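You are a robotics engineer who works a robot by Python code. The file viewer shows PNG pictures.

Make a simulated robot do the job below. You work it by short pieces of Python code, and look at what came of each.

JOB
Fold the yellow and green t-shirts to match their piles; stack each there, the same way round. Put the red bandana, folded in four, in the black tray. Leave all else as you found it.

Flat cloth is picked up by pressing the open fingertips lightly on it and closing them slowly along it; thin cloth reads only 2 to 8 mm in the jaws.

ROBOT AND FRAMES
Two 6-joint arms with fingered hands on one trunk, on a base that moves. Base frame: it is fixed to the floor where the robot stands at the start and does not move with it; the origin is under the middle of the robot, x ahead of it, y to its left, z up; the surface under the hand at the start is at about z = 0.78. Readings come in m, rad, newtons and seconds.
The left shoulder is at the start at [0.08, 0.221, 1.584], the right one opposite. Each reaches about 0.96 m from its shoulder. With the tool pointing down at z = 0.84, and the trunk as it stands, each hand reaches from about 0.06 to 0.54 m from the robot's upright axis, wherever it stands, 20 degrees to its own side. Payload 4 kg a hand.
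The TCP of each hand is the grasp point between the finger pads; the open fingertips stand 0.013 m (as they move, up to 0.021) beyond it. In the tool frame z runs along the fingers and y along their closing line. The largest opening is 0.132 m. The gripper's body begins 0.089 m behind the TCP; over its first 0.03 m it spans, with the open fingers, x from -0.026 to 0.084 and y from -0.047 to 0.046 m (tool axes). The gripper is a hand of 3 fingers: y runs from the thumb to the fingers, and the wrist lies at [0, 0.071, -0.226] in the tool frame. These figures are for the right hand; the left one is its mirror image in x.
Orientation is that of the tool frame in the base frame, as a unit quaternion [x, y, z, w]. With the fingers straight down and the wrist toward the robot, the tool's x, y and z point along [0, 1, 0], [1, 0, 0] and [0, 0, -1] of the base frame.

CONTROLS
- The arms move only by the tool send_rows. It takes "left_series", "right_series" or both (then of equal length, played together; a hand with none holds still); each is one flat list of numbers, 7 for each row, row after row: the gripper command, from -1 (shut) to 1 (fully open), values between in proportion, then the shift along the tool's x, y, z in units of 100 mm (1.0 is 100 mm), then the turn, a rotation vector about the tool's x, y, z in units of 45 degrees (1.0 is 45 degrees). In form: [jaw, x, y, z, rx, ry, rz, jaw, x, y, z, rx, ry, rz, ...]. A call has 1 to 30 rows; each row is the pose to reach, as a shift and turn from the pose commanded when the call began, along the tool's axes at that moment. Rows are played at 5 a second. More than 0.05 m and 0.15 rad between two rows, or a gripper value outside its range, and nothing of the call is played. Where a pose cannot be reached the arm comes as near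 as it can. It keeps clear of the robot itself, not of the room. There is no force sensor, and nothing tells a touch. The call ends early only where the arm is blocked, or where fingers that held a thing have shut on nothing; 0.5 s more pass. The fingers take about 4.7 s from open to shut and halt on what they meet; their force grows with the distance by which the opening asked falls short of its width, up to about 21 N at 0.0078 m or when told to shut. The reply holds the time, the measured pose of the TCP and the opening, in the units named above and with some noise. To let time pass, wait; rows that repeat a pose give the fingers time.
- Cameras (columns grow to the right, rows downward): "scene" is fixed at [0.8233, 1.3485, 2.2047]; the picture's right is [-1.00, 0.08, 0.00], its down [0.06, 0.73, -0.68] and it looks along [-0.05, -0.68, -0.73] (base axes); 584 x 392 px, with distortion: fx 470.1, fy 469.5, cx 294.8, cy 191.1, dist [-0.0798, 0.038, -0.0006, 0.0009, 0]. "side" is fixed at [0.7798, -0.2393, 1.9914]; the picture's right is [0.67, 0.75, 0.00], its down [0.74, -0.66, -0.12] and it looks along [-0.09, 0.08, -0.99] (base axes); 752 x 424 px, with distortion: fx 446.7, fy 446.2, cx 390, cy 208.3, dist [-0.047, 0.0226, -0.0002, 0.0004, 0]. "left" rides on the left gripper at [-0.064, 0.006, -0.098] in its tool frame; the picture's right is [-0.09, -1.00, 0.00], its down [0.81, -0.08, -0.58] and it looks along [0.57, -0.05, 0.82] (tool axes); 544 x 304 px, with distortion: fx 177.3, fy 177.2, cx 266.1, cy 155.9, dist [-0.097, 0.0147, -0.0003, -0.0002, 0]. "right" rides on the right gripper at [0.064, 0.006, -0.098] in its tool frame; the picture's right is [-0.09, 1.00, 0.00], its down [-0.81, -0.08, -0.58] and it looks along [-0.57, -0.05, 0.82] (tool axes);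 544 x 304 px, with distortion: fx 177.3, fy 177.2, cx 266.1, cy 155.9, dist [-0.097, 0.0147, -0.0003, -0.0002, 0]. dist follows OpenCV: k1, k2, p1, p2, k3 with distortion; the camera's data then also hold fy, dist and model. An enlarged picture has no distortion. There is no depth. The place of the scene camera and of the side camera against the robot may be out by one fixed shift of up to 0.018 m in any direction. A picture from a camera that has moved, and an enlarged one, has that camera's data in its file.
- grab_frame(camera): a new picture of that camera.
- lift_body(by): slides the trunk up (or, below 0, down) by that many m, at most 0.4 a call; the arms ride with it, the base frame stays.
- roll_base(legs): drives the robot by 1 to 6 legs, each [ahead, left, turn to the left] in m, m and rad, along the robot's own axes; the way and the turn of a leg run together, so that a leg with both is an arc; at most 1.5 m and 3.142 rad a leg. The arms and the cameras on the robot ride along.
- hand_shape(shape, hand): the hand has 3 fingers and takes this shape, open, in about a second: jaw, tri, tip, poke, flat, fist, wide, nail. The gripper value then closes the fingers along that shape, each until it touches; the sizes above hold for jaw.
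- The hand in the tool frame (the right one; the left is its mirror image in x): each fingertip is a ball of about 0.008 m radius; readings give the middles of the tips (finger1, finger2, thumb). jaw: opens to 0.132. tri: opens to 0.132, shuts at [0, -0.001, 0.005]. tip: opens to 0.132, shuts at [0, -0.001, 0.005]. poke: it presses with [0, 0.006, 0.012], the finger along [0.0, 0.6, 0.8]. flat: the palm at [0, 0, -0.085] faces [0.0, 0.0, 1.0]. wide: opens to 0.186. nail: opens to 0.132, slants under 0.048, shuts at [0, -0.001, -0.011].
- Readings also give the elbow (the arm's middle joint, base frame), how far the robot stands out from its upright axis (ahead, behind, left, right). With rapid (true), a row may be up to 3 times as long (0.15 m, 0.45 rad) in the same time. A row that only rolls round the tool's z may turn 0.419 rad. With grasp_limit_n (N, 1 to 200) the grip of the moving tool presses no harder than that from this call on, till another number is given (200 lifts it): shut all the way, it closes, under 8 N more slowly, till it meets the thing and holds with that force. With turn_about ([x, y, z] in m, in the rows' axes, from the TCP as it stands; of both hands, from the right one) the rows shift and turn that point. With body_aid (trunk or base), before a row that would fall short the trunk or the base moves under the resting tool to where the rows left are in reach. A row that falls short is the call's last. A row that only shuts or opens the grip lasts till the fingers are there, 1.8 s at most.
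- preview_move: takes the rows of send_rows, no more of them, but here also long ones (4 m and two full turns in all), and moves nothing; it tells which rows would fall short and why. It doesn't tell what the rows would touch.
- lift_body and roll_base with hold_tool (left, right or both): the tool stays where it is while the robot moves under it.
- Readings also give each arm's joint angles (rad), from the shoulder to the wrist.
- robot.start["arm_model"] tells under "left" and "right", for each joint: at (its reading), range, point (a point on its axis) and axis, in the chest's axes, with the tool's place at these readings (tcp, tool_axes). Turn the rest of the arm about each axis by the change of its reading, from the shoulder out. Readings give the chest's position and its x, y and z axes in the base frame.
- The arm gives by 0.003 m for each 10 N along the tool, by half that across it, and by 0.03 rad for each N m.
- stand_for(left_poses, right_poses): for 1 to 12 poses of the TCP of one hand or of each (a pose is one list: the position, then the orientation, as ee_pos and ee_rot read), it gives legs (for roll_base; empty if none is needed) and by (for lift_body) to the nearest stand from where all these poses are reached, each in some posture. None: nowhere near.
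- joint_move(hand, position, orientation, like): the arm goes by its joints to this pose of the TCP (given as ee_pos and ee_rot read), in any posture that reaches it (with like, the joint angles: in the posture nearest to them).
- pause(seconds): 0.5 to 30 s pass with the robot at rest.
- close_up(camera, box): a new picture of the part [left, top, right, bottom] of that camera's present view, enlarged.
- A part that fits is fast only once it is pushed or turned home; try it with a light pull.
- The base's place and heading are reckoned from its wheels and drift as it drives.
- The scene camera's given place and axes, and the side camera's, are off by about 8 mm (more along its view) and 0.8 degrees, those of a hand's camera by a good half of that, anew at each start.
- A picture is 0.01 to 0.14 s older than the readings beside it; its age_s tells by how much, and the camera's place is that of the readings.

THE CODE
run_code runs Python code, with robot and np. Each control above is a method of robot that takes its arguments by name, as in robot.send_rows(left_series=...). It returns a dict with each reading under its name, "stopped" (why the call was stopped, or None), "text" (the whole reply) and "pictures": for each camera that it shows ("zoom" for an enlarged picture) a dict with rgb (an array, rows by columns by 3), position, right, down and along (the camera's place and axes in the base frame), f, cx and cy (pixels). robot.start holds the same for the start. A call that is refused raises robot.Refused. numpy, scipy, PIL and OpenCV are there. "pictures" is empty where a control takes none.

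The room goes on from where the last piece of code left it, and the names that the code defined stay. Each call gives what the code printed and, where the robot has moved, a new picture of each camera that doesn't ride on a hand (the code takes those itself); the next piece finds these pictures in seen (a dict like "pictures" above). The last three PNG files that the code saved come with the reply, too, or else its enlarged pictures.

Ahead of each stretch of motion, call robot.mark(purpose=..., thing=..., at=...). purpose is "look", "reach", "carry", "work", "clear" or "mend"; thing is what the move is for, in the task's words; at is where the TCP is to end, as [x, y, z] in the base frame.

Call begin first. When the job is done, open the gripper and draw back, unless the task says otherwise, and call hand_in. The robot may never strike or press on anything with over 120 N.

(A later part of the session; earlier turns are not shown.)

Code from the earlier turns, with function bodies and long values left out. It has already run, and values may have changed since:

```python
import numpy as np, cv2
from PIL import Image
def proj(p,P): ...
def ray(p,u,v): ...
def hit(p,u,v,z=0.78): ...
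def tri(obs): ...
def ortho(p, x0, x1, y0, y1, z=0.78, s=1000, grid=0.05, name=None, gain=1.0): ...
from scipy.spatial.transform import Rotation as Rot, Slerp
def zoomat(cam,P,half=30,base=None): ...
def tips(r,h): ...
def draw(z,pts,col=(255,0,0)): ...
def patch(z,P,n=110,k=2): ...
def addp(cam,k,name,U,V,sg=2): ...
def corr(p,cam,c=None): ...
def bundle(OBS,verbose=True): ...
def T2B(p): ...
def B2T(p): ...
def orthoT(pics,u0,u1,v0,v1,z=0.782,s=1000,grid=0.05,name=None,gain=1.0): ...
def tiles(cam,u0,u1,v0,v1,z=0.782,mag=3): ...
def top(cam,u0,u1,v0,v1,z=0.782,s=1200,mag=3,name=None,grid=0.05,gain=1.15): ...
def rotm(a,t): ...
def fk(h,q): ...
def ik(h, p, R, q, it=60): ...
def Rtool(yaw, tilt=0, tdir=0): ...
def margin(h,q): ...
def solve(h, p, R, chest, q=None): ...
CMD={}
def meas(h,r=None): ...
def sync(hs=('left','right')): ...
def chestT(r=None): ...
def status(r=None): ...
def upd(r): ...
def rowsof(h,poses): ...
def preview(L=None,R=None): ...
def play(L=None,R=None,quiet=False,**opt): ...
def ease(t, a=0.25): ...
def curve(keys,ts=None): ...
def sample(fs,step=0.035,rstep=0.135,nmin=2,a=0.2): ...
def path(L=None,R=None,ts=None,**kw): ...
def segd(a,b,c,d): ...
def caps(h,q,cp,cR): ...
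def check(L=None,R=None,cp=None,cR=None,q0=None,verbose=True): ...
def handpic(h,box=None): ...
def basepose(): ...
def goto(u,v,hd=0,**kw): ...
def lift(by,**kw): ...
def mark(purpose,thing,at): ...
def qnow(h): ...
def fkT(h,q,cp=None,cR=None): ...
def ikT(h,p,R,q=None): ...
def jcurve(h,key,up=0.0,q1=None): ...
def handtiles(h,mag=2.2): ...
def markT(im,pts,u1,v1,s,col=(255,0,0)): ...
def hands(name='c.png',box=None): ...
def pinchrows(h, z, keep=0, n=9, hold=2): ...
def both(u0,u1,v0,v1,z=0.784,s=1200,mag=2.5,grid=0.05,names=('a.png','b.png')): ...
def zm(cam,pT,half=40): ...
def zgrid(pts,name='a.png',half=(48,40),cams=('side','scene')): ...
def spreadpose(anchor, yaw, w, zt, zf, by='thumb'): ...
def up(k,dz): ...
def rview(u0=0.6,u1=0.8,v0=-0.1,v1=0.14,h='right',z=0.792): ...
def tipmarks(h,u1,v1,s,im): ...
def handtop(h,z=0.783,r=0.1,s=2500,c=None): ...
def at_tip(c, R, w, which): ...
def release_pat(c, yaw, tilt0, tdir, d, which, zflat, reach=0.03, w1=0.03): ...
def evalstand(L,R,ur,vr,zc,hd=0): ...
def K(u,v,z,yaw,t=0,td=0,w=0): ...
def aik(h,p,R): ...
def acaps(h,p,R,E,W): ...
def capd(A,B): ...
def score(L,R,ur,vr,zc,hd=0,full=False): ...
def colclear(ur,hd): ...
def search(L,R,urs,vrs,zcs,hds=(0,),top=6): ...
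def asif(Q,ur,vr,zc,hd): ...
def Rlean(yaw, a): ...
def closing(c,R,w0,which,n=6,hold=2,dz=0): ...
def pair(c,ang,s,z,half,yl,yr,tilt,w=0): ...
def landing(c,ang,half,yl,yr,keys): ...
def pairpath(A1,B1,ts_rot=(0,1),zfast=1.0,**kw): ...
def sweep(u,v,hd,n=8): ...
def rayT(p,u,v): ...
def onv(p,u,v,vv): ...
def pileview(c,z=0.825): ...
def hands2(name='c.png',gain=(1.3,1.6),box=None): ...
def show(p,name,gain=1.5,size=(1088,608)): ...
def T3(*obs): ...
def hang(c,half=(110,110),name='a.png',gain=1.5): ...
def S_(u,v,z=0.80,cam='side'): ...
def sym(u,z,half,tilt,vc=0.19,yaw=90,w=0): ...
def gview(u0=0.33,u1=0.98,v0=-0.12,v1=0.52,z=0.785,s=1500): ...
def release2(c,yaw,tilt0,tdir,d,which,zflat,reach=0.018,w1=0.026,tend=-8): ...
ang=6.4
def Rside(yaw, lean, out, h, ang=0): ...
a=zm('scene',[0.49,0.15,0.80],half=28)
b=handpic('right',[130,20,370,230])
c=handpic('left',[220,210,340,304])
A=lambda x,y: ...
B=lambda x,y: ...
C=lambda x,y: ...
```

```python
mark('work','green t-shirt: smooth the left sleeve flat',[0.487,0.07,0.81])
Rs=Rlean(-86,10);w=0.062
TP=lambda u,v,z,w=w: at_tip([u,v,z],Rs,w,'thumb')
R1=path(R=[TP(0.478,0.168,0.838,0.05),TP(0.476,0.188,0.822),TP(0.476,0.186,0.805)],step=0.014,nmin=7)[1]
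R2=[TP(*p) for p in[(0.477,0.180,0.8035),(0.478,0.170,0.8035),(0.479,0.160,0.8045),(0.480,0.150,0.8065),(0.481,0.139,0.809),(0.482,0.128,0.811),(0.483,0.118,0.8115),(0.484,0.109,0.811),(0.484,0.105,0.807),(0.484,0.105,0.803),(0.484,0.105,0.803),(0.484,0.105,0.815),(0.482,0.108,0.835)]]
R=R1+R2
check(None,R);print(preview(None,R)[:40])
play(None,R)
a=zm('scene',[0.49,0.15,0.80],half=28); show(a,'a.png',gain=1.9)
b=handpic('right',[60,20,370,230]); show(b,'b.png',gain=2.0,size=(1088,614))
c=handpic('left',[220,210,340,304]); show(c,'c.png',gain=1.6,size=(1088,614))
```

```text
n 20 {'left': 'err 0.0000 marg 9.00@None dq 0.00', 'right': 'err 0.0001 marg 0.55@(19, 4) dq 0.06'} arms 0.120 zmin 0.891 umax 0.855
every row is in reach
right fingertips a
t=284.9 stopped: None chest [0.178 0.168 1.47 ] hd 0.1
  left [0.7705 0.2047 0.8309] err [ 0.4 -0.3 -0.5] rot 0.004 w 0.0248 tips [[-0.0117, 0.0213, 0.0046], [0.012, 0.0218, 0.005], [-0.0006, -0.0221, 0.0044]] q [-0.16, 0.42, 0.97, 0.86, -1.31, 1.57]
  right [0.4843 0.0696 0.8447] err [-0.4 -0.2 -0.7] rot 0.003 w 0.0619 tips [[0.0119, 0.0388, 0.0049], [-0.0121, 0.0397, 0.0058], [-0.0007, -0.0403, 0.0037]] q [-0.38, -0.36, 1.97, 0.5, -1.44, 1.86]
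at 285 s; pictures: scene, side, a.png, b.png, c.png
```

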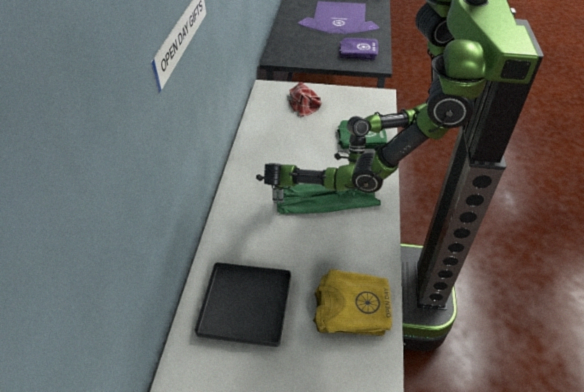

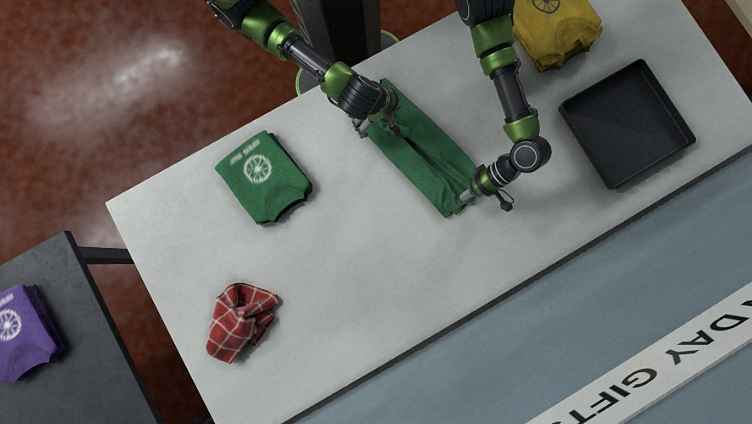

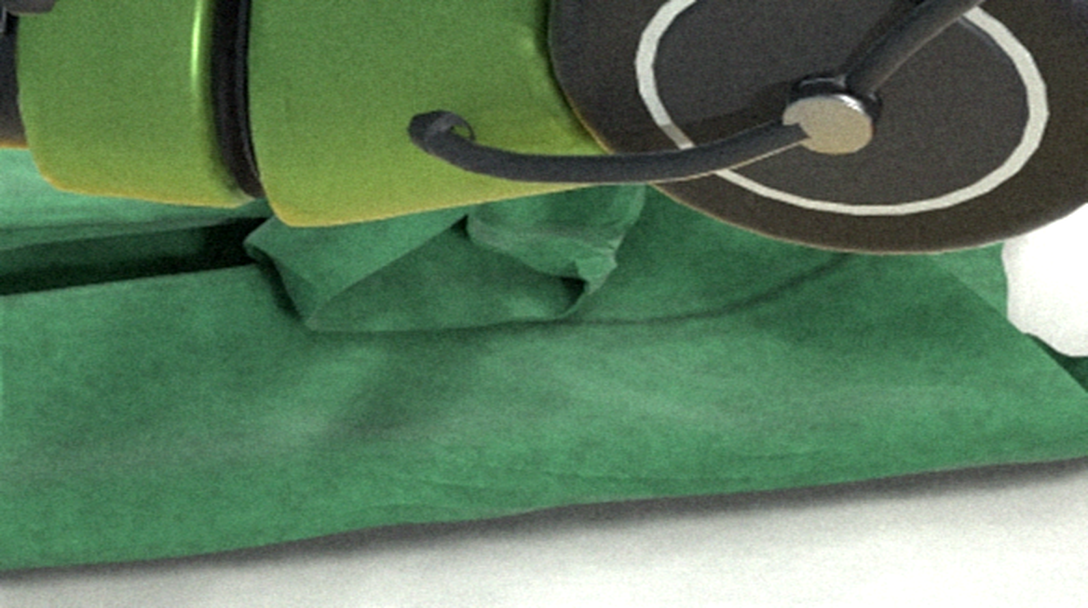

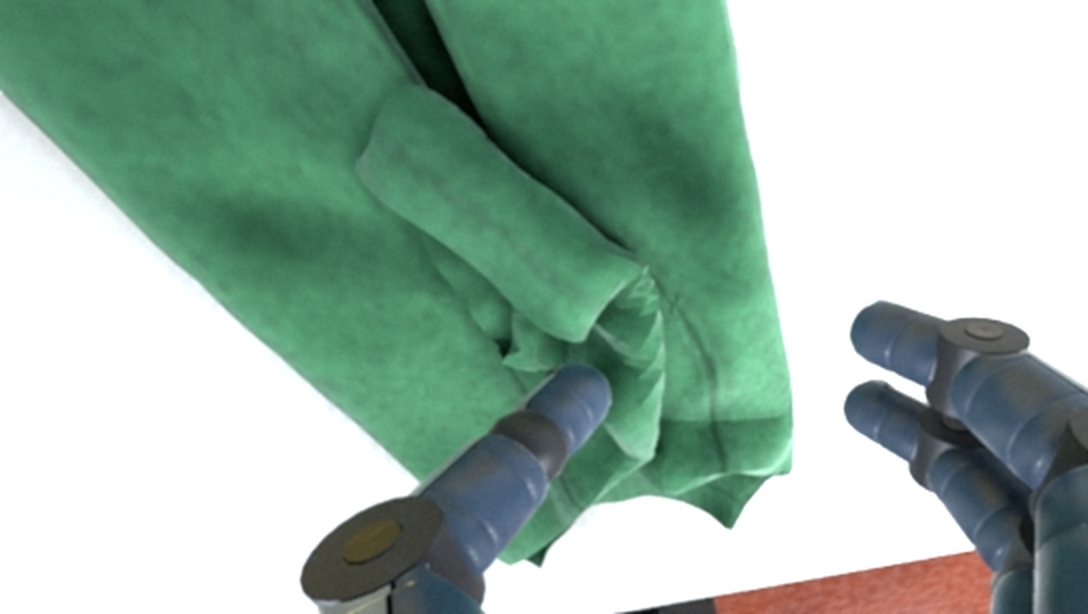

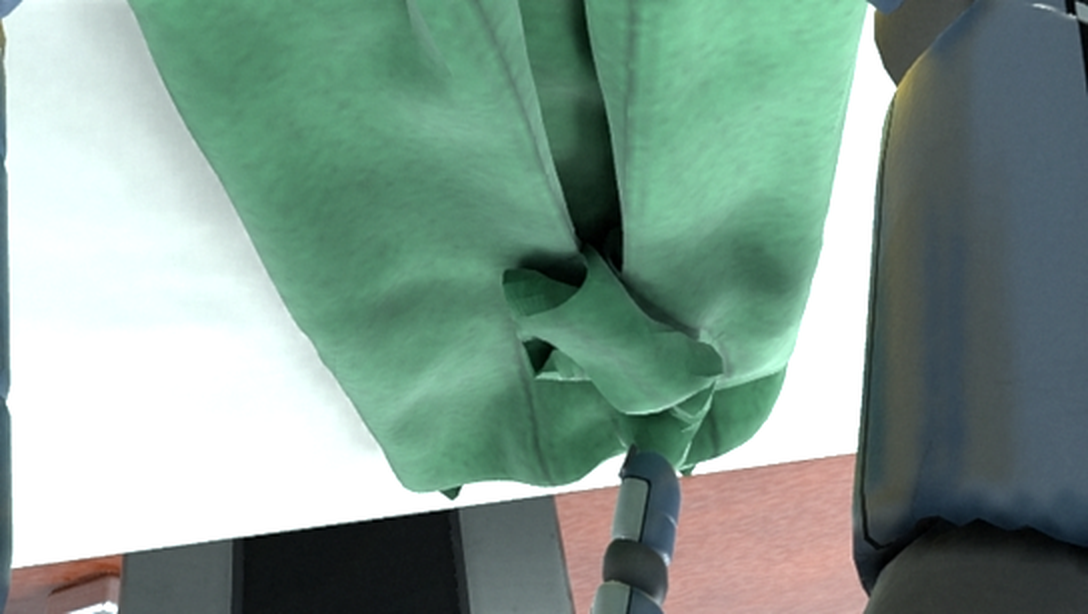

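```python
A=lambda x,y:(a,x*584/1088,y*391/608)
B=lambda x,y:(b,x*544/1088,y*307/614)
C=lambda x,y:(c,x*544/1088,y*307/614)
print('mid corner',T3(B(582,340),C(632,413)))
print('tip',T3(B(503,360),C(535,377)))
print('far corner1',T3(B(415,85),C(587,247)))
print('far corner2',T3(B(357,163),C(503,270)))
print('roll outer',T3(B(648,268),C(722,365)))
print('near corner',T3(B(652,457),C(678,478)))
print('left neck',T3(B(540,566),C(453,498)))
print('right neck',T3(B(732,527),C(688,476)))
gview(0.30,0.86,-0.04,0.34,0.79,1500)
Image.fromarray(np.clip(handtop('right',z=0.805,r=0.11,s=3600,c=[0.46,0.11,0.8])*1.4,0,255).astype(np.uint8)).save('c.png')
```

```text
mid corner (array([0.4858, 0.1055, 0.8164]), [0.0028, 0.0028])
tip (array([0.475 , 0.1328, 0.8009]), [0.0008, 0.0008])
far corner1 (array([0.5516, 0.1319, 0.7983]), [0.0006, 0.0006])
far corner2 (array([0.5354, 0.1531, 0.7954]), [0.0008, 0.0008])
roll outer (array([0.5062, 0.0822, 0.8143]), [0.0015, 0.0015])
near corner (array([0.4449, 0.0856, 0.8246]), [0.001, 0.001])
left neck (array([0.3633, 0.1459, 0.7994]), [0.0002, 0.0002])
right neck (array([0.3747, 0.0539, 0.8048]), [0.0014, 0.0014])
at 285 s; pictures: a.png, b.png, c.png
```

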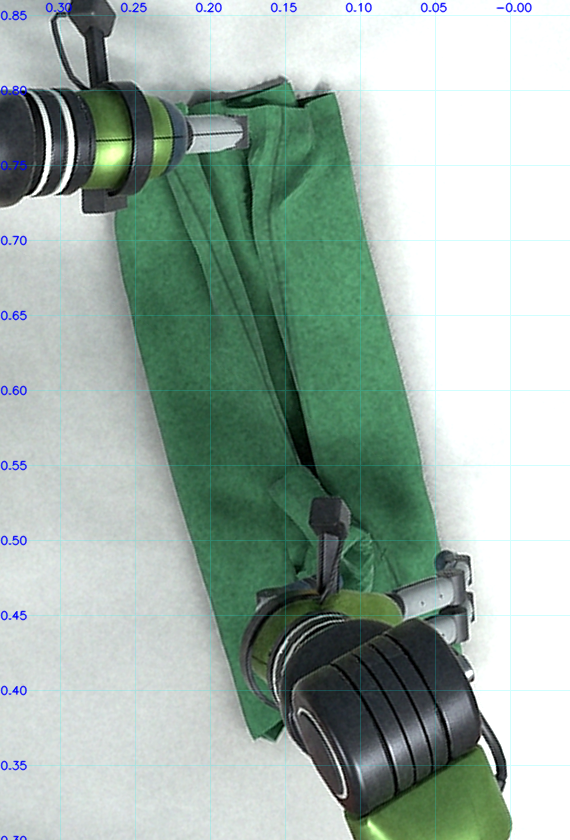

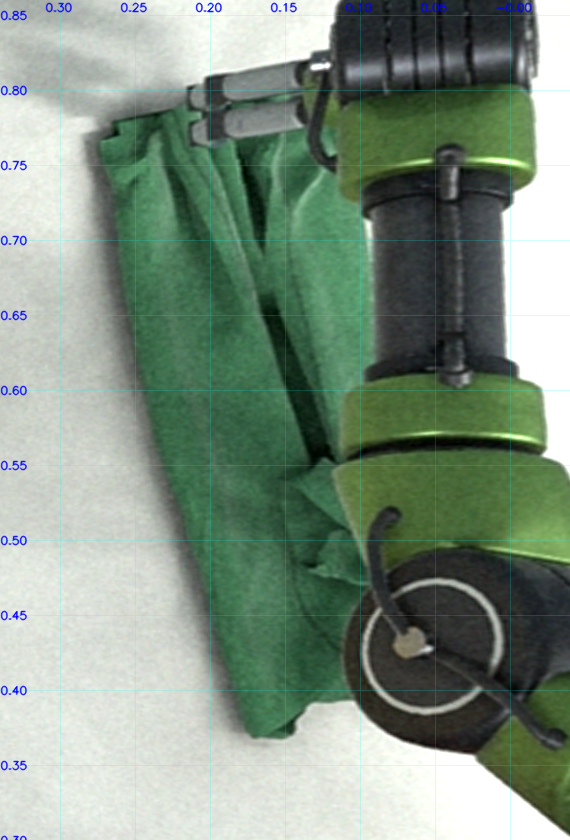

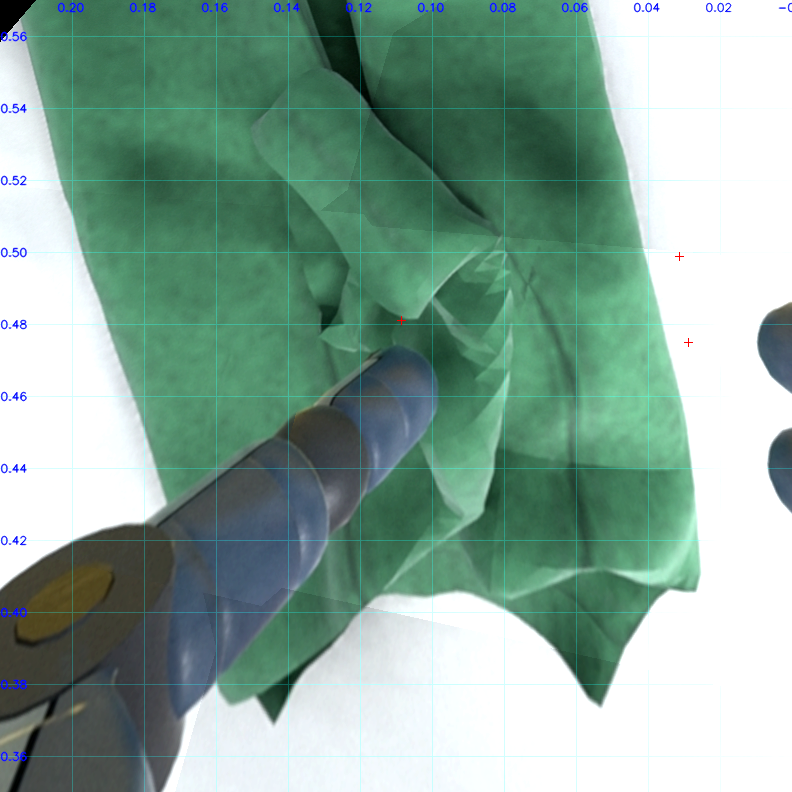

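```python
ang=13.6;dS=np.array([np.cos(np.radians(ang)),np.sin(np.radians(ang))]);nS=np.array([-dS[1],dS[0]]);O=np.array([0.369,0.100])
SN=lambda s,n,z: np.r_[O+s*dS+n*nS,z]
RL=Rside(142+ang,-4,7,'left',ang);RR=Rside(-142+ang,-4,7,'right',ang)
st=(0.137,0.032,1.47,ang)
hl=(SN(0.023,0.056,0.845),RL,0.036);hr=(SN(0.020,-0.078,0.845),RR,0.036)
nL=[(SN(0.023,0.056,0.795),RL,0.036),(SN(0.035,0.046,0.795),RL,0),(SN(0.12,0.046,0.92),RL,0),(SN(0.215,0.046,0.95),RL,0),(SN(0.40,0.046,0.815),RL,0)]
nR=[(SN(0.020,-0.078,0.795),RR,0.036),(SN(0.032,-0.068,0.795),RR,0),(SN(0.12,-0.068,0.92),RR,0),(SN(0.215,-0.068,0.95),RR,0),(SN(0.40,-0.068,0.815),RR,0)]
for x in score(nL,nR,*st,True): print(x)
al=asif([hl],*st)[0];ar=asif([hr],*st)[0];print(al[0],ar[0])
CMD['right'][2]=0.062
mid=(np.array([0.61,0.235,0.868]),Slerp([0,1],Rot.from_matrix([CMD['left'][1],al[1]]))(0.5).as_matrix(),0.032)
midr=((CMD['right'][0]+ar[0])/2+[0,0,0.012],Slerp([0,1],Rot.from_matrix([CMD['right'][1],ar[1]]))(0.5).as_matrix(),0.045)
L,R=path(L=[mid,al],R=[midr,ar],ts=[0,1,2],step=0.04)
check(L,R);print(preview(L,R)[:40])
```

```text
[(0.14, [-0.56, -0.59, 1.88, 0.31, -0.48, 2.86]), (0.17, [-0.55, -0.6, 1.88, 0.34, -0.47, 2.83]), 0.074]
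[(0.1, [-0.57, -0.55, 1.86, 0.28, -0.49, 2.9]), (0.13, [-0.57, -0.56, 1.87, 0.3, -0.49, 2.87]), 0.054]
[(0.09, [-0.38, -0.4, 2.14, 0.34, -0.96, 2.82]), (0.09, [-0.36, -0.4, 2.14, 0.36, -0.97, 2.8]), 0.054]
[(0.15, [-0.27, -0.14, 2.02, 0.4, -1.13, 2.76]), (0.15, [-0.26, -0.14, 2.02, 0.41, -1.13, 2.74]), 0.054]
[(0.33, [-0.17, 0.39, 0.95, 0.68, -0.71, 2.31]), (0.33, [-0.16, 0.39, 0.95, 0.69, -0.72, 2.3]), 0.054]
[0.44029019 0.23453424 0.8449    ] [0.43748309 0.10053006 0.8449    ]
n 11 {'left': 'err 0.0001 marg 0.05@(10, 5) dq 0.23', 'right': 'err 0.0001 marg 0.08@(10, 5) dq 0.17'} arms 0.068 zmin 0.913 umax 0.849
every row is in reach
left fingertips at
at 285 s; pictures: scene, side
```

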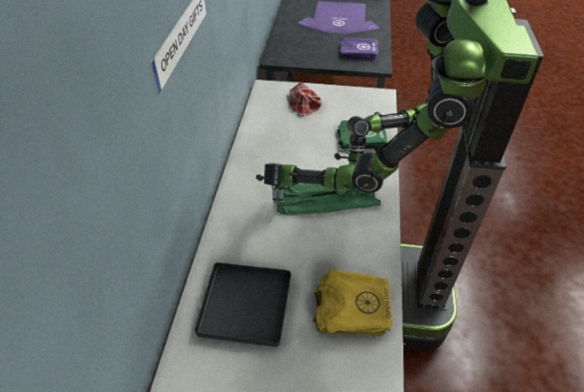

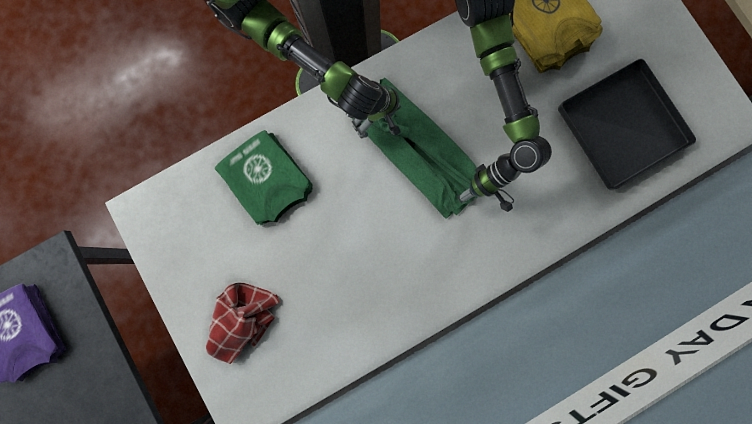

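```python
RL=Rside(139+ang,-4,7,'left',ang);RR=Rside(-139+ang,-4,7,'right',ang)
st=(0.118,0.027,1.47,ang)
hl=(SN(0.023,0.056,0.845),RL,0.036);hr=(SN(0.020,-0.078,0.845),RR,0.036)
for x in score([(p,RL,w) for p,_,w in nL],[(p,RR,w) for p,_,w in nR],*st,True): print(x)
al=asif([hl],*st)[0];ar=asif([hr],*st)[0]
mid=(np.array([0.61,0.235,0.868]),Slerp([0,1],Rot.from_matrix([CMD['left'][1],al[1]]))(0.5).as_matrix(),0.032)
midr=((CMD['right'][0]+ar[0])/2+[0,0,0.012],Slerp([0,1],Rot.from_matrix([CMD['right'][1],ar[1]]))(0.5).as_matrix(),0.045)
L,R=path(L=[mid,al],R=[midr,ar],ts=[0,1,2],step=0.04)
check(L,R);t=preview(L,R);print(t[:40])
assert 'every row' in t
mark('reach','green t-shirt, shoulder corners',hl[0])
play(L,R)
goto(st[0],st[1],ang)
CMD['left'][2]=0.036;CMD['right'][2]=0.036
cc=[0.41,0.10,0.8]
a=handtop('left',z=0.792,r=0.12,s=2800,c=cc);b=handtop('right',z=0.792,r=0.12,s=2800,c=cc)
Image.fromarray(np.hstack([np.clip(a*1.3,0,255),np.clip(b*1.3,0,255)]).astype(np.uint8)).save('c.png')
gview(0.30,0.86,-0.04,0.34,0.79,1500)
```

```text
[(0.23, [-0.47, -0.54, 1.86, 0.49, -0.55, 2.61]), (0.23, [-0.46, -0.55, 1.86, 0.51, -0.55, 2.59]), 0.074]
[(0.24, [-0.49, -0.51, 1.84, 0.45, -0.55, 2.66]), (0.24, [-0.48, -0.52, 1.84, 0.47, -0.55, 2.64]), 0.054]
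[(0.11, [-0.33, -0.34, 2.1, 0.41, -1.01, 2.71]), (0.11, [-0.32, -0.34, 2.1, 0.42, -1.01, 2.7]), 0.054]
[(0.18, [-0.24, -0.08, 1.96, 0.45, -1.15, 2.68]), (0.18, [-0.23, -0.08, 1.96, 0.46, -1.16, 2.67]), 0.054]
[(0.26, [-0.16, 0.48, 0.81, 0.76, -0.71, 2.18]), (0.26, [-0.15, 0.48, 0.81, 0.77, -0.71, 2.17]), 0.054]
n 11 {'left': 'err 0.0001 marg 0.28@(10, 5) dq 0.21', 'right': 'err 0.0000 marg 0.30@(10, 5) dq 0.12'} arms 0.069 zmin 0.913 umax 0.849
every row is in reach
left fingertips at
t=288.4 stopped: None chest [0.176 0.168 1.47 ] hd 0.1
  left [0.4605 0.2352 0.8445] err [ 0.5  0.2 -0.4] rot 0.007 w 0.0337 tips [[-0.012, 0.0255, 0.0066], [0.0122, 0.026, 0.0054], [0.0004, -0.0271, 0.0046]] q [-0.46, -0.59, 2.03, 0.42, -0.67, 2.7]
  right [0.4561 0.1011 0.8448] err [-1.   0.2 -0.1] rot 0.006 w 0.0371 tips [[0.0115, 0.0259, 0.0048], [-0.0112, 0.0262, 0.005], [-0.0002, -0.0266, 0.0034]] q [-0.48, -0.61, 2.04, 0.4, -0.65, 2.72]
base [0.1149 0.0272 0.2324]
t=290.3 stopped: None chest [0.116 0.026 1.47 ] hd 13.3
  left [0.378  0.1569 0.8451] err [0. 0. 0.] rot 0.000 w 0.0337 tips [[-0.012, 0.0255, 0.0066], [0.0122, 0.026, 0.0054], [0.0004, -0.0271, 0.0046]] q [-0.47, -0.59, 2.04, 0.4, -0.66, 2.72]
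  right [0.4048 0.0262 0.8447] err [0. 0. 0.] rot 0.000 w 0.0371 tips [[0.0115, 0.0259, 0.0048], [-0.0112, 0.0262, 0.005], [-0.0002, -0.0266, 0.0034]] q [-0.48, -0.6, 2.04, 0.4, -0.65, 2.72]
at 290 s; pictures: scene, side, c.png, a.png, b.png
```

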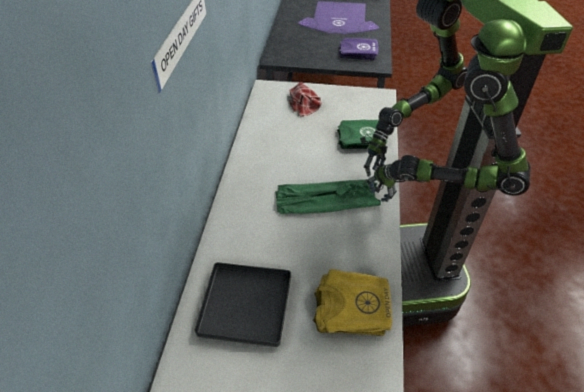

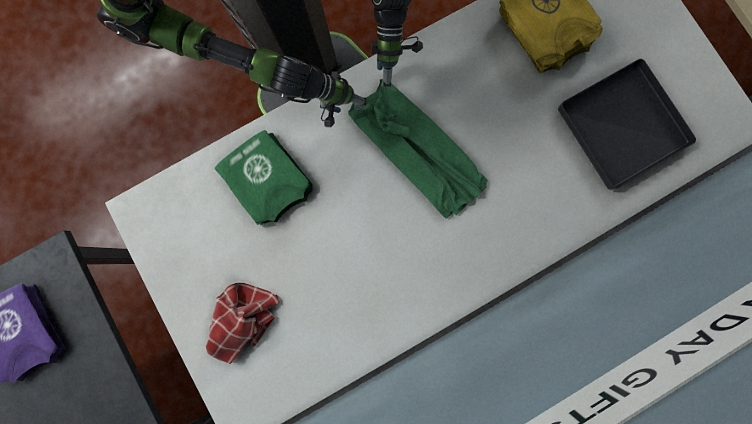

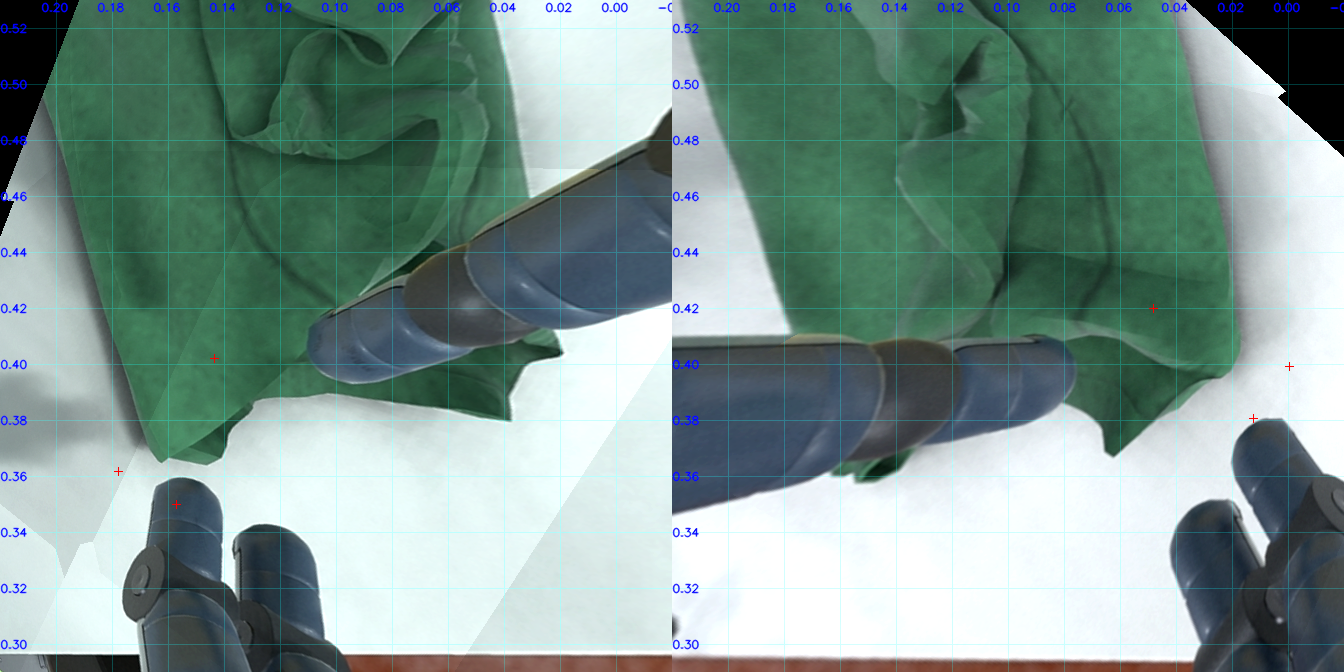

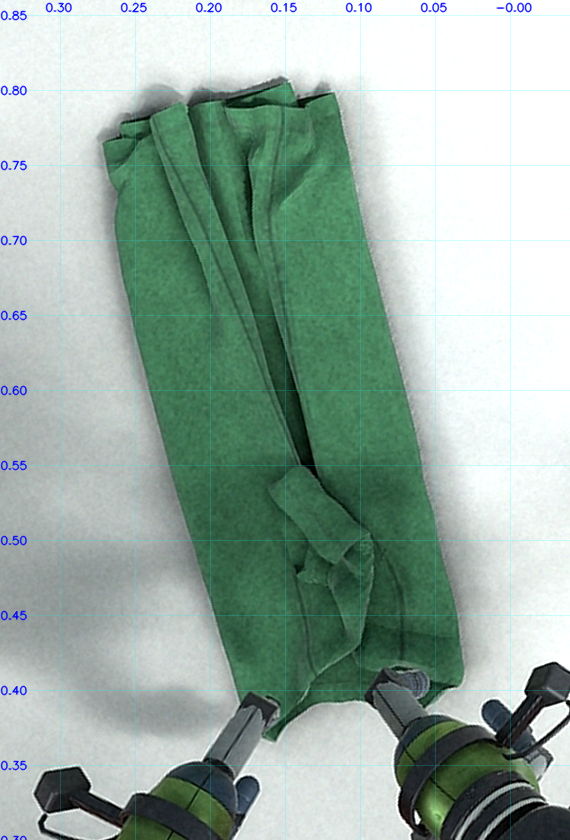

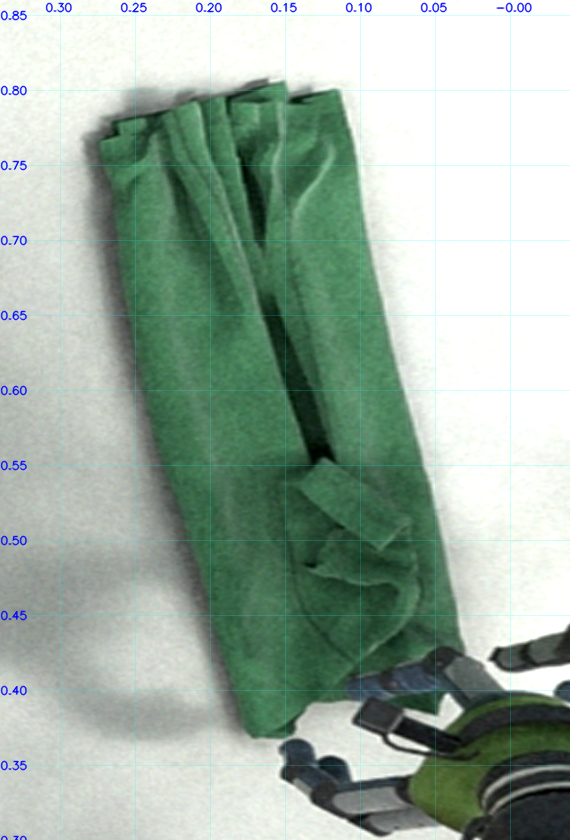

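```python
ang=13.4;dS=np.array([np.cos(np.radians(ang)),np.sin(np.radians(ang))]);nS=np.array([-dS[1],dS[0]])
RL=Rside(139+ang,0,7,'left',ang);RR=Rside(-139+ang,-2,7,'right',ang);w=0.037
cl=[0.4015,0.146,0.7935];cr=[0.4245,0.0495,0.7952]
kl=at_tip(cl,RL,w,'thumb');kr=at_tip(cr,RR,w,'thumb')
for k in(kl,kr): print(k[0].round(4),[(k[0]+k[1]@[x,w/2+0.008,0.005]).round(4) for x in(-0.012,0.012)])
L,R=path(L=[up(kl,0.014),kl],R=[up(kr,0.014),kr],step=0.016,nmin=5);L+=[kl];R+=[kr]
check(L,R);t=preview(L,R);assert 'every row' in t
play(L,R)
L=closing(cl,RL,w,'thumb',n=8,hold=2,dz=-0.0015);R=closing(cr,RR,w,'thumb',n=8,hold=2,dz=-0.002)
play(L,R)
print(CMD['left'][0],CMD['right'][0])
hands2(gain=(1.5,1.9))
```

```text
[0.3775 0.1588 0.7949] [array([0.3598, 0.1809, 0.7867]), array([0.3486, 0.1598, 0.7889])]
[0.4088 0.0273 0.7957] [array([0.3835, 0.0136, 0.7888]), array([ 4.030e-01, -2.000e-04,  7.866e-01])]
n 6 {'left': 'err 0.0002 marg 0.27@(2, 5) dq 0.05', 'right': 'err 0.0001 marg 0.32@(0, 5) dq 0.05'} arms 0.061 zmin 0.874 umax 0.481
t=291.8 stopped: None chest [0.116 0.028 1.47 ] hd 13.3
  left [0.3775 0.1601 0.7971] err [-0.   1.3  2.2] rot 0.004 w 0.0348 tips [[-0.0122, 0.0261, 0.0051], [0.0122, 0.026, 0.0054], [0.0004, -0.0271, 0.0046]] q [-0.48, -0.52, 1.88, 0.39, -0.64, 2.72]
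  right [0.4092 0.0286 0.7974] err [0.4 1.3 1.7] rot 0.005 w 0.0372 tips [[0.0119, 0.0251, 0.0049], [-0.0112, 0.0262, 0.005], [-0.0002, -0.0266, 0.0034]] q [-0.48, -0.54, 1.87, 0.43, -0.59, 2.68]
t=295.0 stopped: None chest [0.117 0.029 1.47 ] hd 13.3
  left [0.3929 0.152  0.7949] err [-0.1  1.2  0.1] rot 0.005 w 0.009 tips [[-0.0122, 0.0084, 0.0033], [0.0121, 0.0078, 0.0027], [-0.0007, -0.0046, -0.0008]] q [-0.5, -0.48, 1.85, 0.37, -0.64, 2.75]
  right [0.4196 0.0423 0.7952] err [ 0.6  0.9 -0.5] rot 0.003 w 0.0066 tips [[0.0122, 0.0068, 0.0028], [-0.0112, 0.0082, 0.0036], [0.0006, -0.0049, 0.0002]] q [-0.5, -0.5, 1.85, 0.4, -0.6, 2.72]
[0.39299016 0.15078291 0.79481361] [0.41898141 0.04133663 0.79567277]
at 295 s; pictures: scene, side, c.png
```

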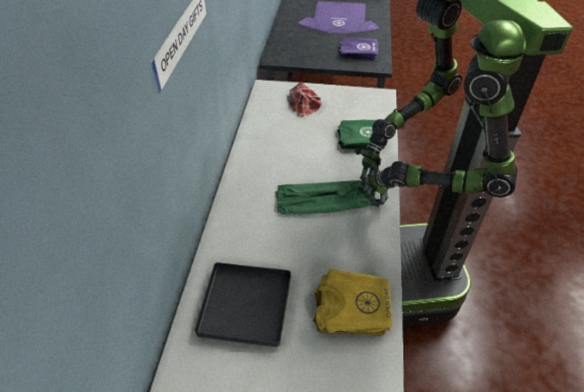

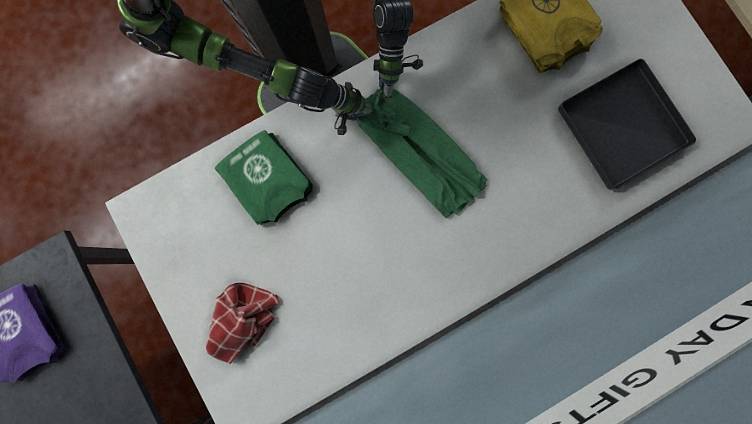

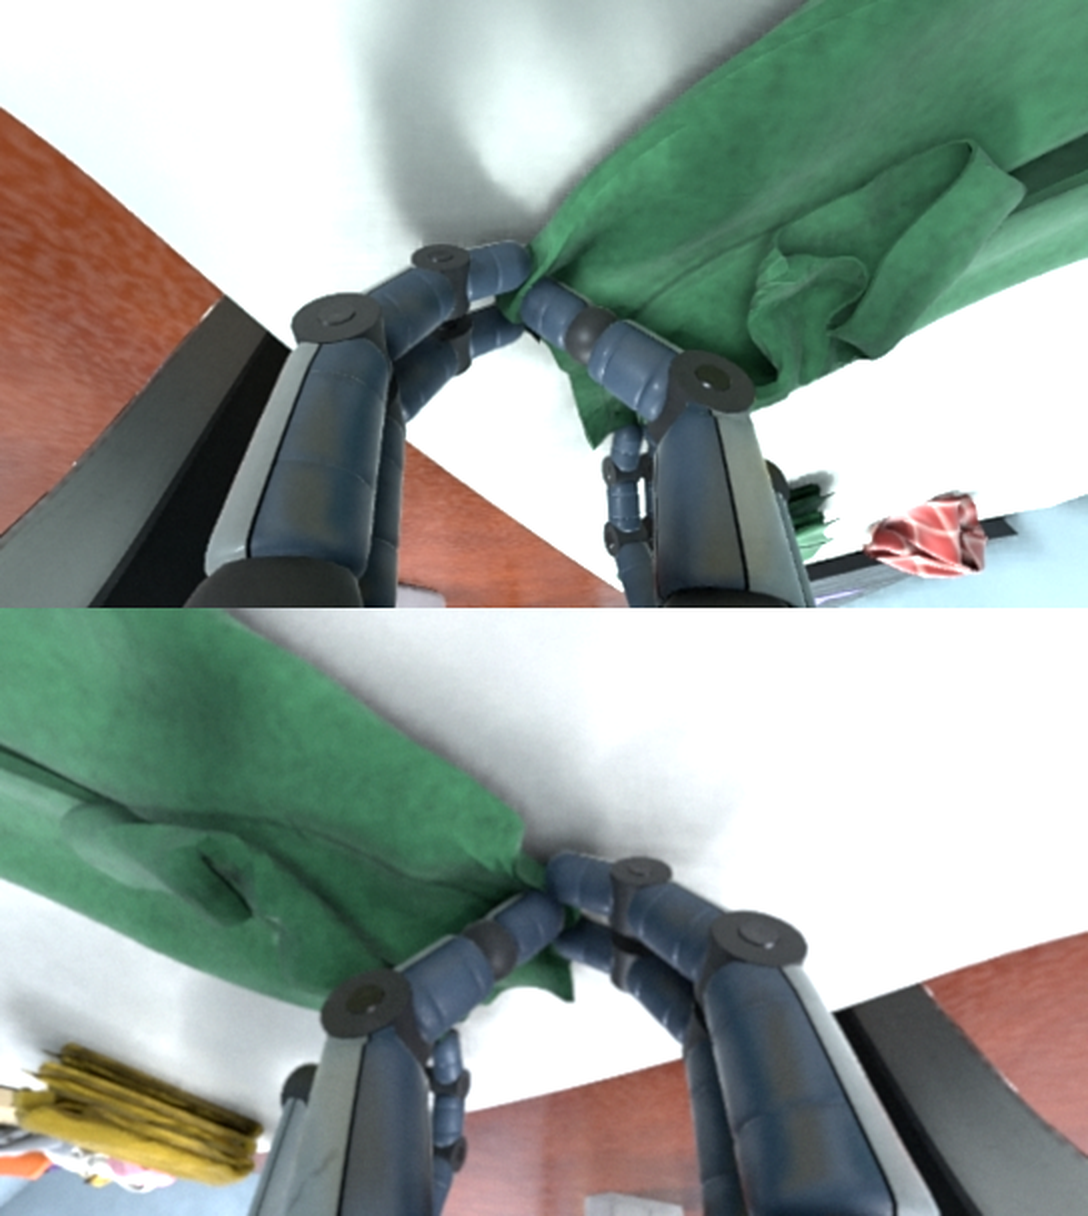

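```python
def tiltR(R,a): return rotm(np.r_[nS,0],np.radians(a))@R   # a>0: fingers point back toward the robot
print(tiltR(Rtool(0),10)[:,2])
keys=[(0.037,0.82,0),(0.066,0.875,0),(0.125,0.922,2),(0.205,0.942,4),(0.285,0.925,7),(0.340,0.885,9),(0.368,0.850,10)]
KL=[(SN(s,0.045,z),tiltR(RL,a),0) for s,z,a in keys];KR=[(SN(s,-0.069,z),tiltR(RR,a),0) for s,z,a in keys]
L,R=path(L=KL,R=KR,step=0.028)
check(L,R);t=preview(L,R);print(t[:100])
for x in score([(SN(0.39,0.045,0.815),tiltR(RL,10),0)],[(SN(0.39,-0.069,0.815),tiltR(RR,10),0)],*chestT()[0],13.3,True): print(x)
assert 'every row' in t
mark('work','green t-shirt: fold the collar end over the hem',SN(0.39,0.045,0.815))
play(L,R)
hands2(gain=(1.5,1.9))
gview(0.48,0.88,0.0,0.36,0.80,2200)
```

```text
[-0.16892076 -0.0402426  -0.98480775]
n 22 {'left': 'err 0.0001 marg 0.20@(3, 5) dq 0.14', 'right': 'err 0.0001 marg 0.27@(7, 5) dq 0.14'} arms 0.039 zmin 0.877 umax 0.831
every row is in reach
left fingertips at the last pose, as now bent (base frame): [[0.75, 0.09, 0.84
[(0.11, [-0.16, 0.68, 0.5, 0.67, -0.8, 2.29]), (0.14, [-0.15, 0.64, 0.57, 0.7, -0.81, 2.27]), 0.046]
t=300.6 stopped: None chest [0.121 0.03  1.47 ] hd 13.3
  left [0.7171 0.2298 0.8492] err [ 0.5  0.8 -0.8] rot 0.005 w 0.0073 tips [[-0.0122, 0.0084, 0.0033], [0.0112, 0.0082, 0.0049], [-0.0007, -0.0046, -0.0008]] q [-0.17, 0.47, 0.98, 0.55, -1.01, 2.49]
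  right [0.744  0.1196 0.8493] err [ 1.   1.4 -0.7] rot 0.004 w 0.0061 tips [[0.0118, 0.0063, 0.0031], [-0.0112, 0.0082, 0.0036], [0.0006, -0.0049, 0.0002]] q [-0.16, 0.46, 1.0, 0.58, -1.0, 2.47]
at 302 s; pictures: scene, side, c.png, a.png, b.png
```

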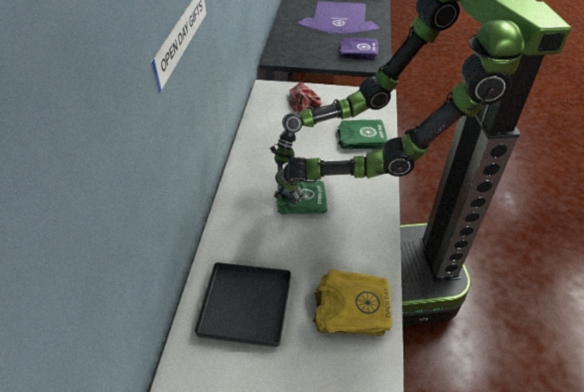

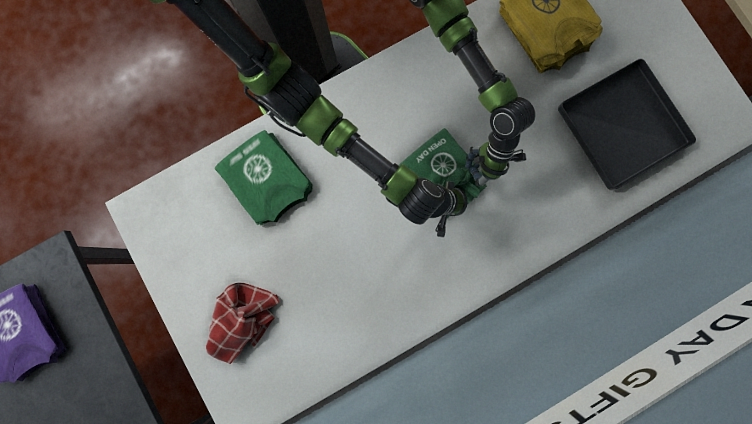

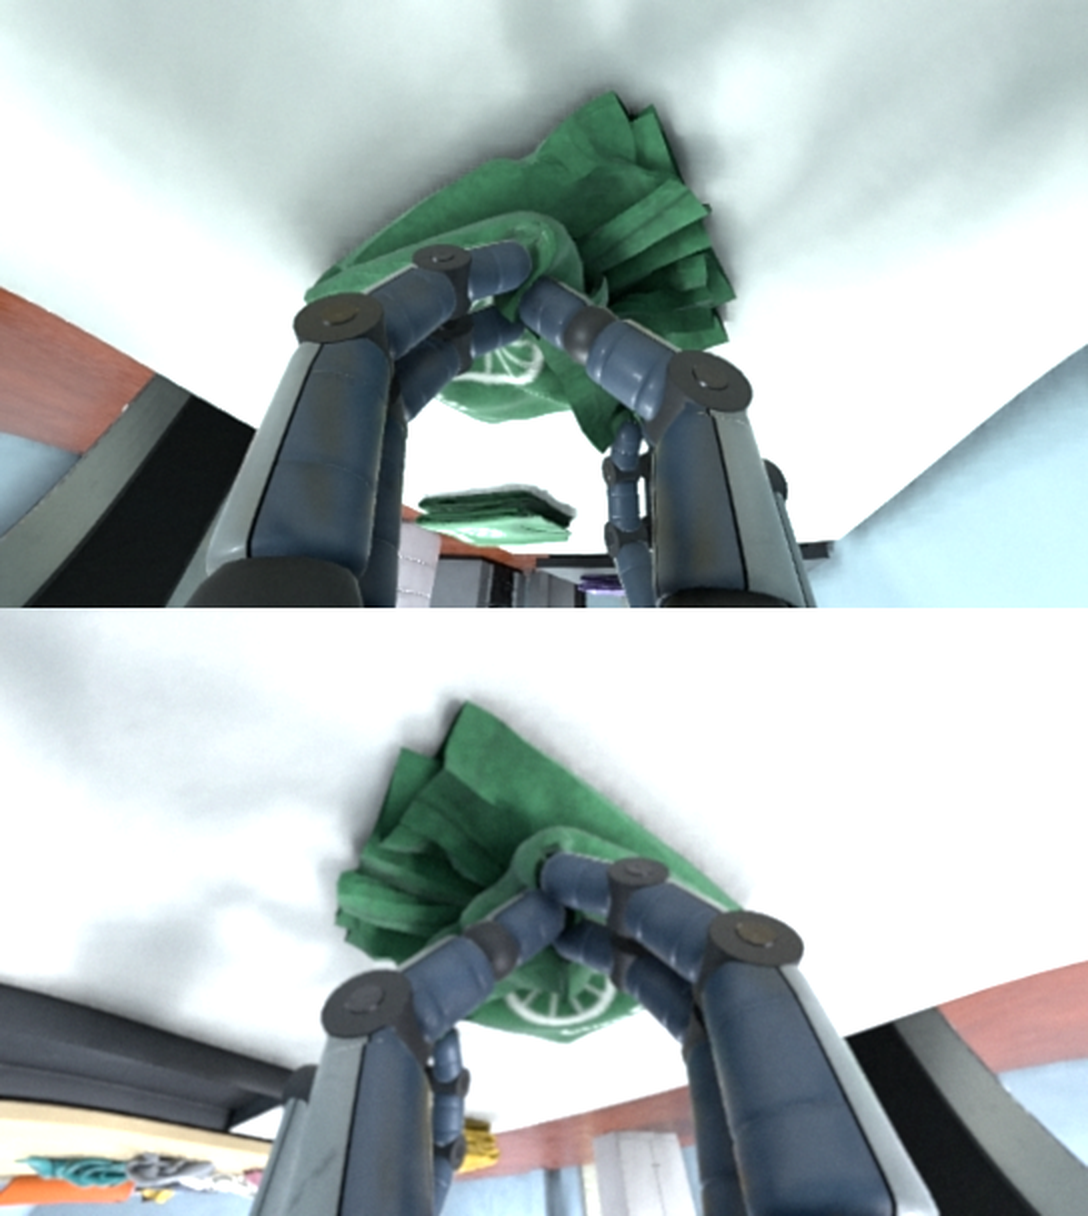

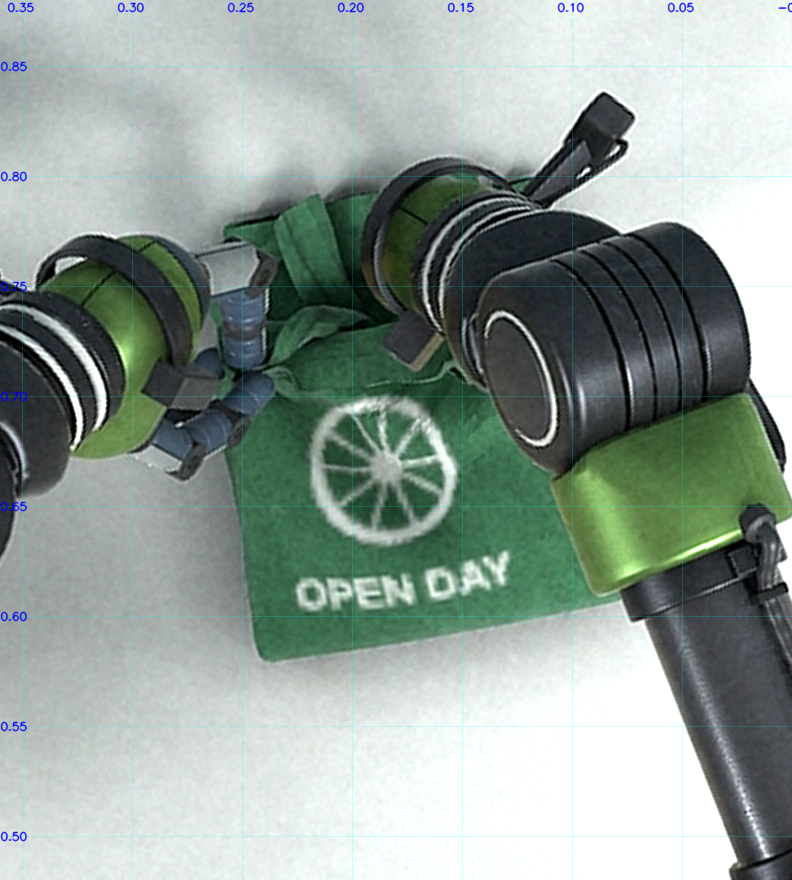

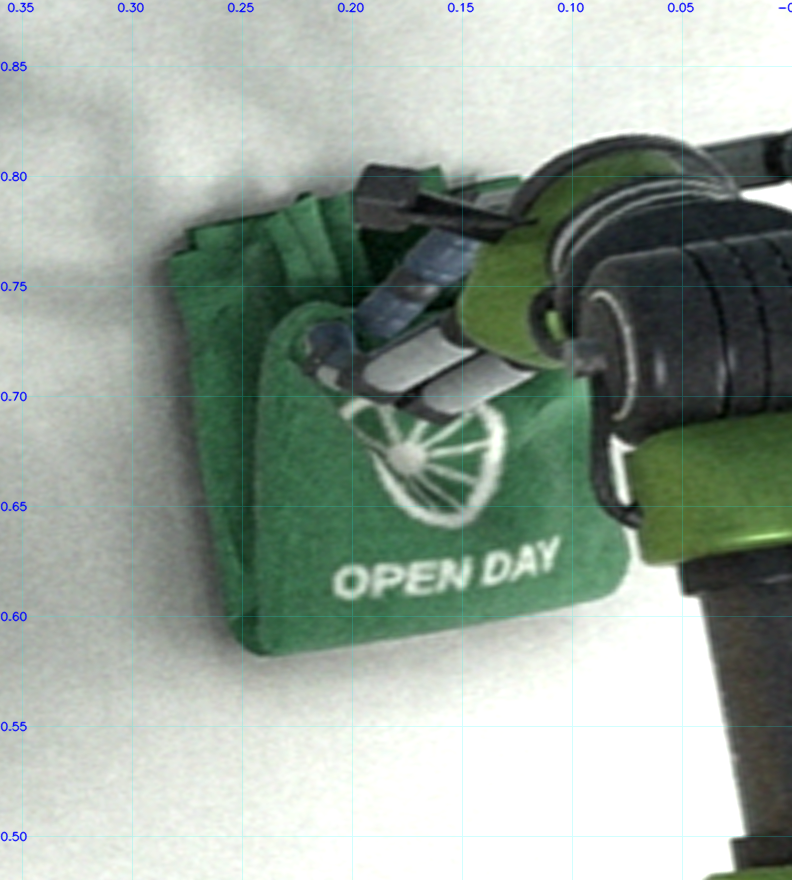

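```python
kl=(SN(0.381,0.046,0.823),tiltR(RL,11),0);kr=(SN(0.383,-0.069,0.825),tiltR(RR,11),0)
L,R=path(L=[kl],R=[kr],step=0.009,nmin=4)
def rel3(k,R0,zflat,reach,w1=0.028):
    c=k[0]+k[1]@[0,0.009,0.005];out=[];d=np.r_[dS,0]
    for i in range(1,6): out.append(at_tip(c,tiltR(R0,11-13*min(1,i/4)),w1*i/5,'fingers'))
    Rr=tiltR(R0,-2);z0=c[2]-zflat;c2=np.r_[c[:2],zflat];print(c.round(4))
    for s,dz in[(0.15,z0+0.003),(0.35,z0+0.004),(0.55,z0+0.002),(0.75,z0*0.7),(0.92,z0*0.35),(1,0.001),(1,-0.002),(1,-0.002),(1,0.012),(0.95,0.035)]:
        out.append(at_tip(c2+d*s*reach+[0,0,dz],Rr,w1,'fingers'))
    return out
L+=rel3(kl,RL,0.803,0.034);R+=rel3(kr,RR,0.804,0.034)
check(L,R);t=preview(L,R);print(t[:100]);assert 'every row' in t
play(L,R)
hands2(gain=(1.5,1.9))
gview(0.48,0.88,0.0,0.36,0.80,2200)
```

```text
[0.7202 0.2364 0.8187]
[0.7513 0.1149 0.8204]
n 20 {'left': 'err 0.0002 marg 0.52@(0, 5) dq 0.16', 'right': 'err 0.0002 marg 0.55@(0, 5) dq 0.15'} arms 0.024 zmin 0.887 umax 0.866
every row is in reach
left fingertips at the last pose, as now bent (base frame): [[0.805, 0.084, 0.
t=307.0 stopped: None chest [0.121 0.03  1.47 ] hd 13.4
  left [0.7707 0.2356 0.8442] err [-0.1  1.3 -1.1] rot 0.007 w 0.0286 tips [[-0.012, 0.0221, 0.0046], [0.0114, 0.023, 0.006], [0.0007, -0.0238, 0.0038]] q [-0.18, 0.52, 0.86, 0.62, -0.78, 2.32]
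  right [0.7961 0.1401 0.8457] err [ 0.8  0.8 -1.3] rot 0.005 w 0.027 tips [[0.0116, 0.0224, 0.0054], [-0.0119, 0.0221, 0.0041], [-0.0001, -0.0225, 0.0042]] q [-0.18, 0.52, 0.86, 0.67, -0.76, 2.28]
at 308 s; pictures: scene, side, c.png, a.png, b.png
```

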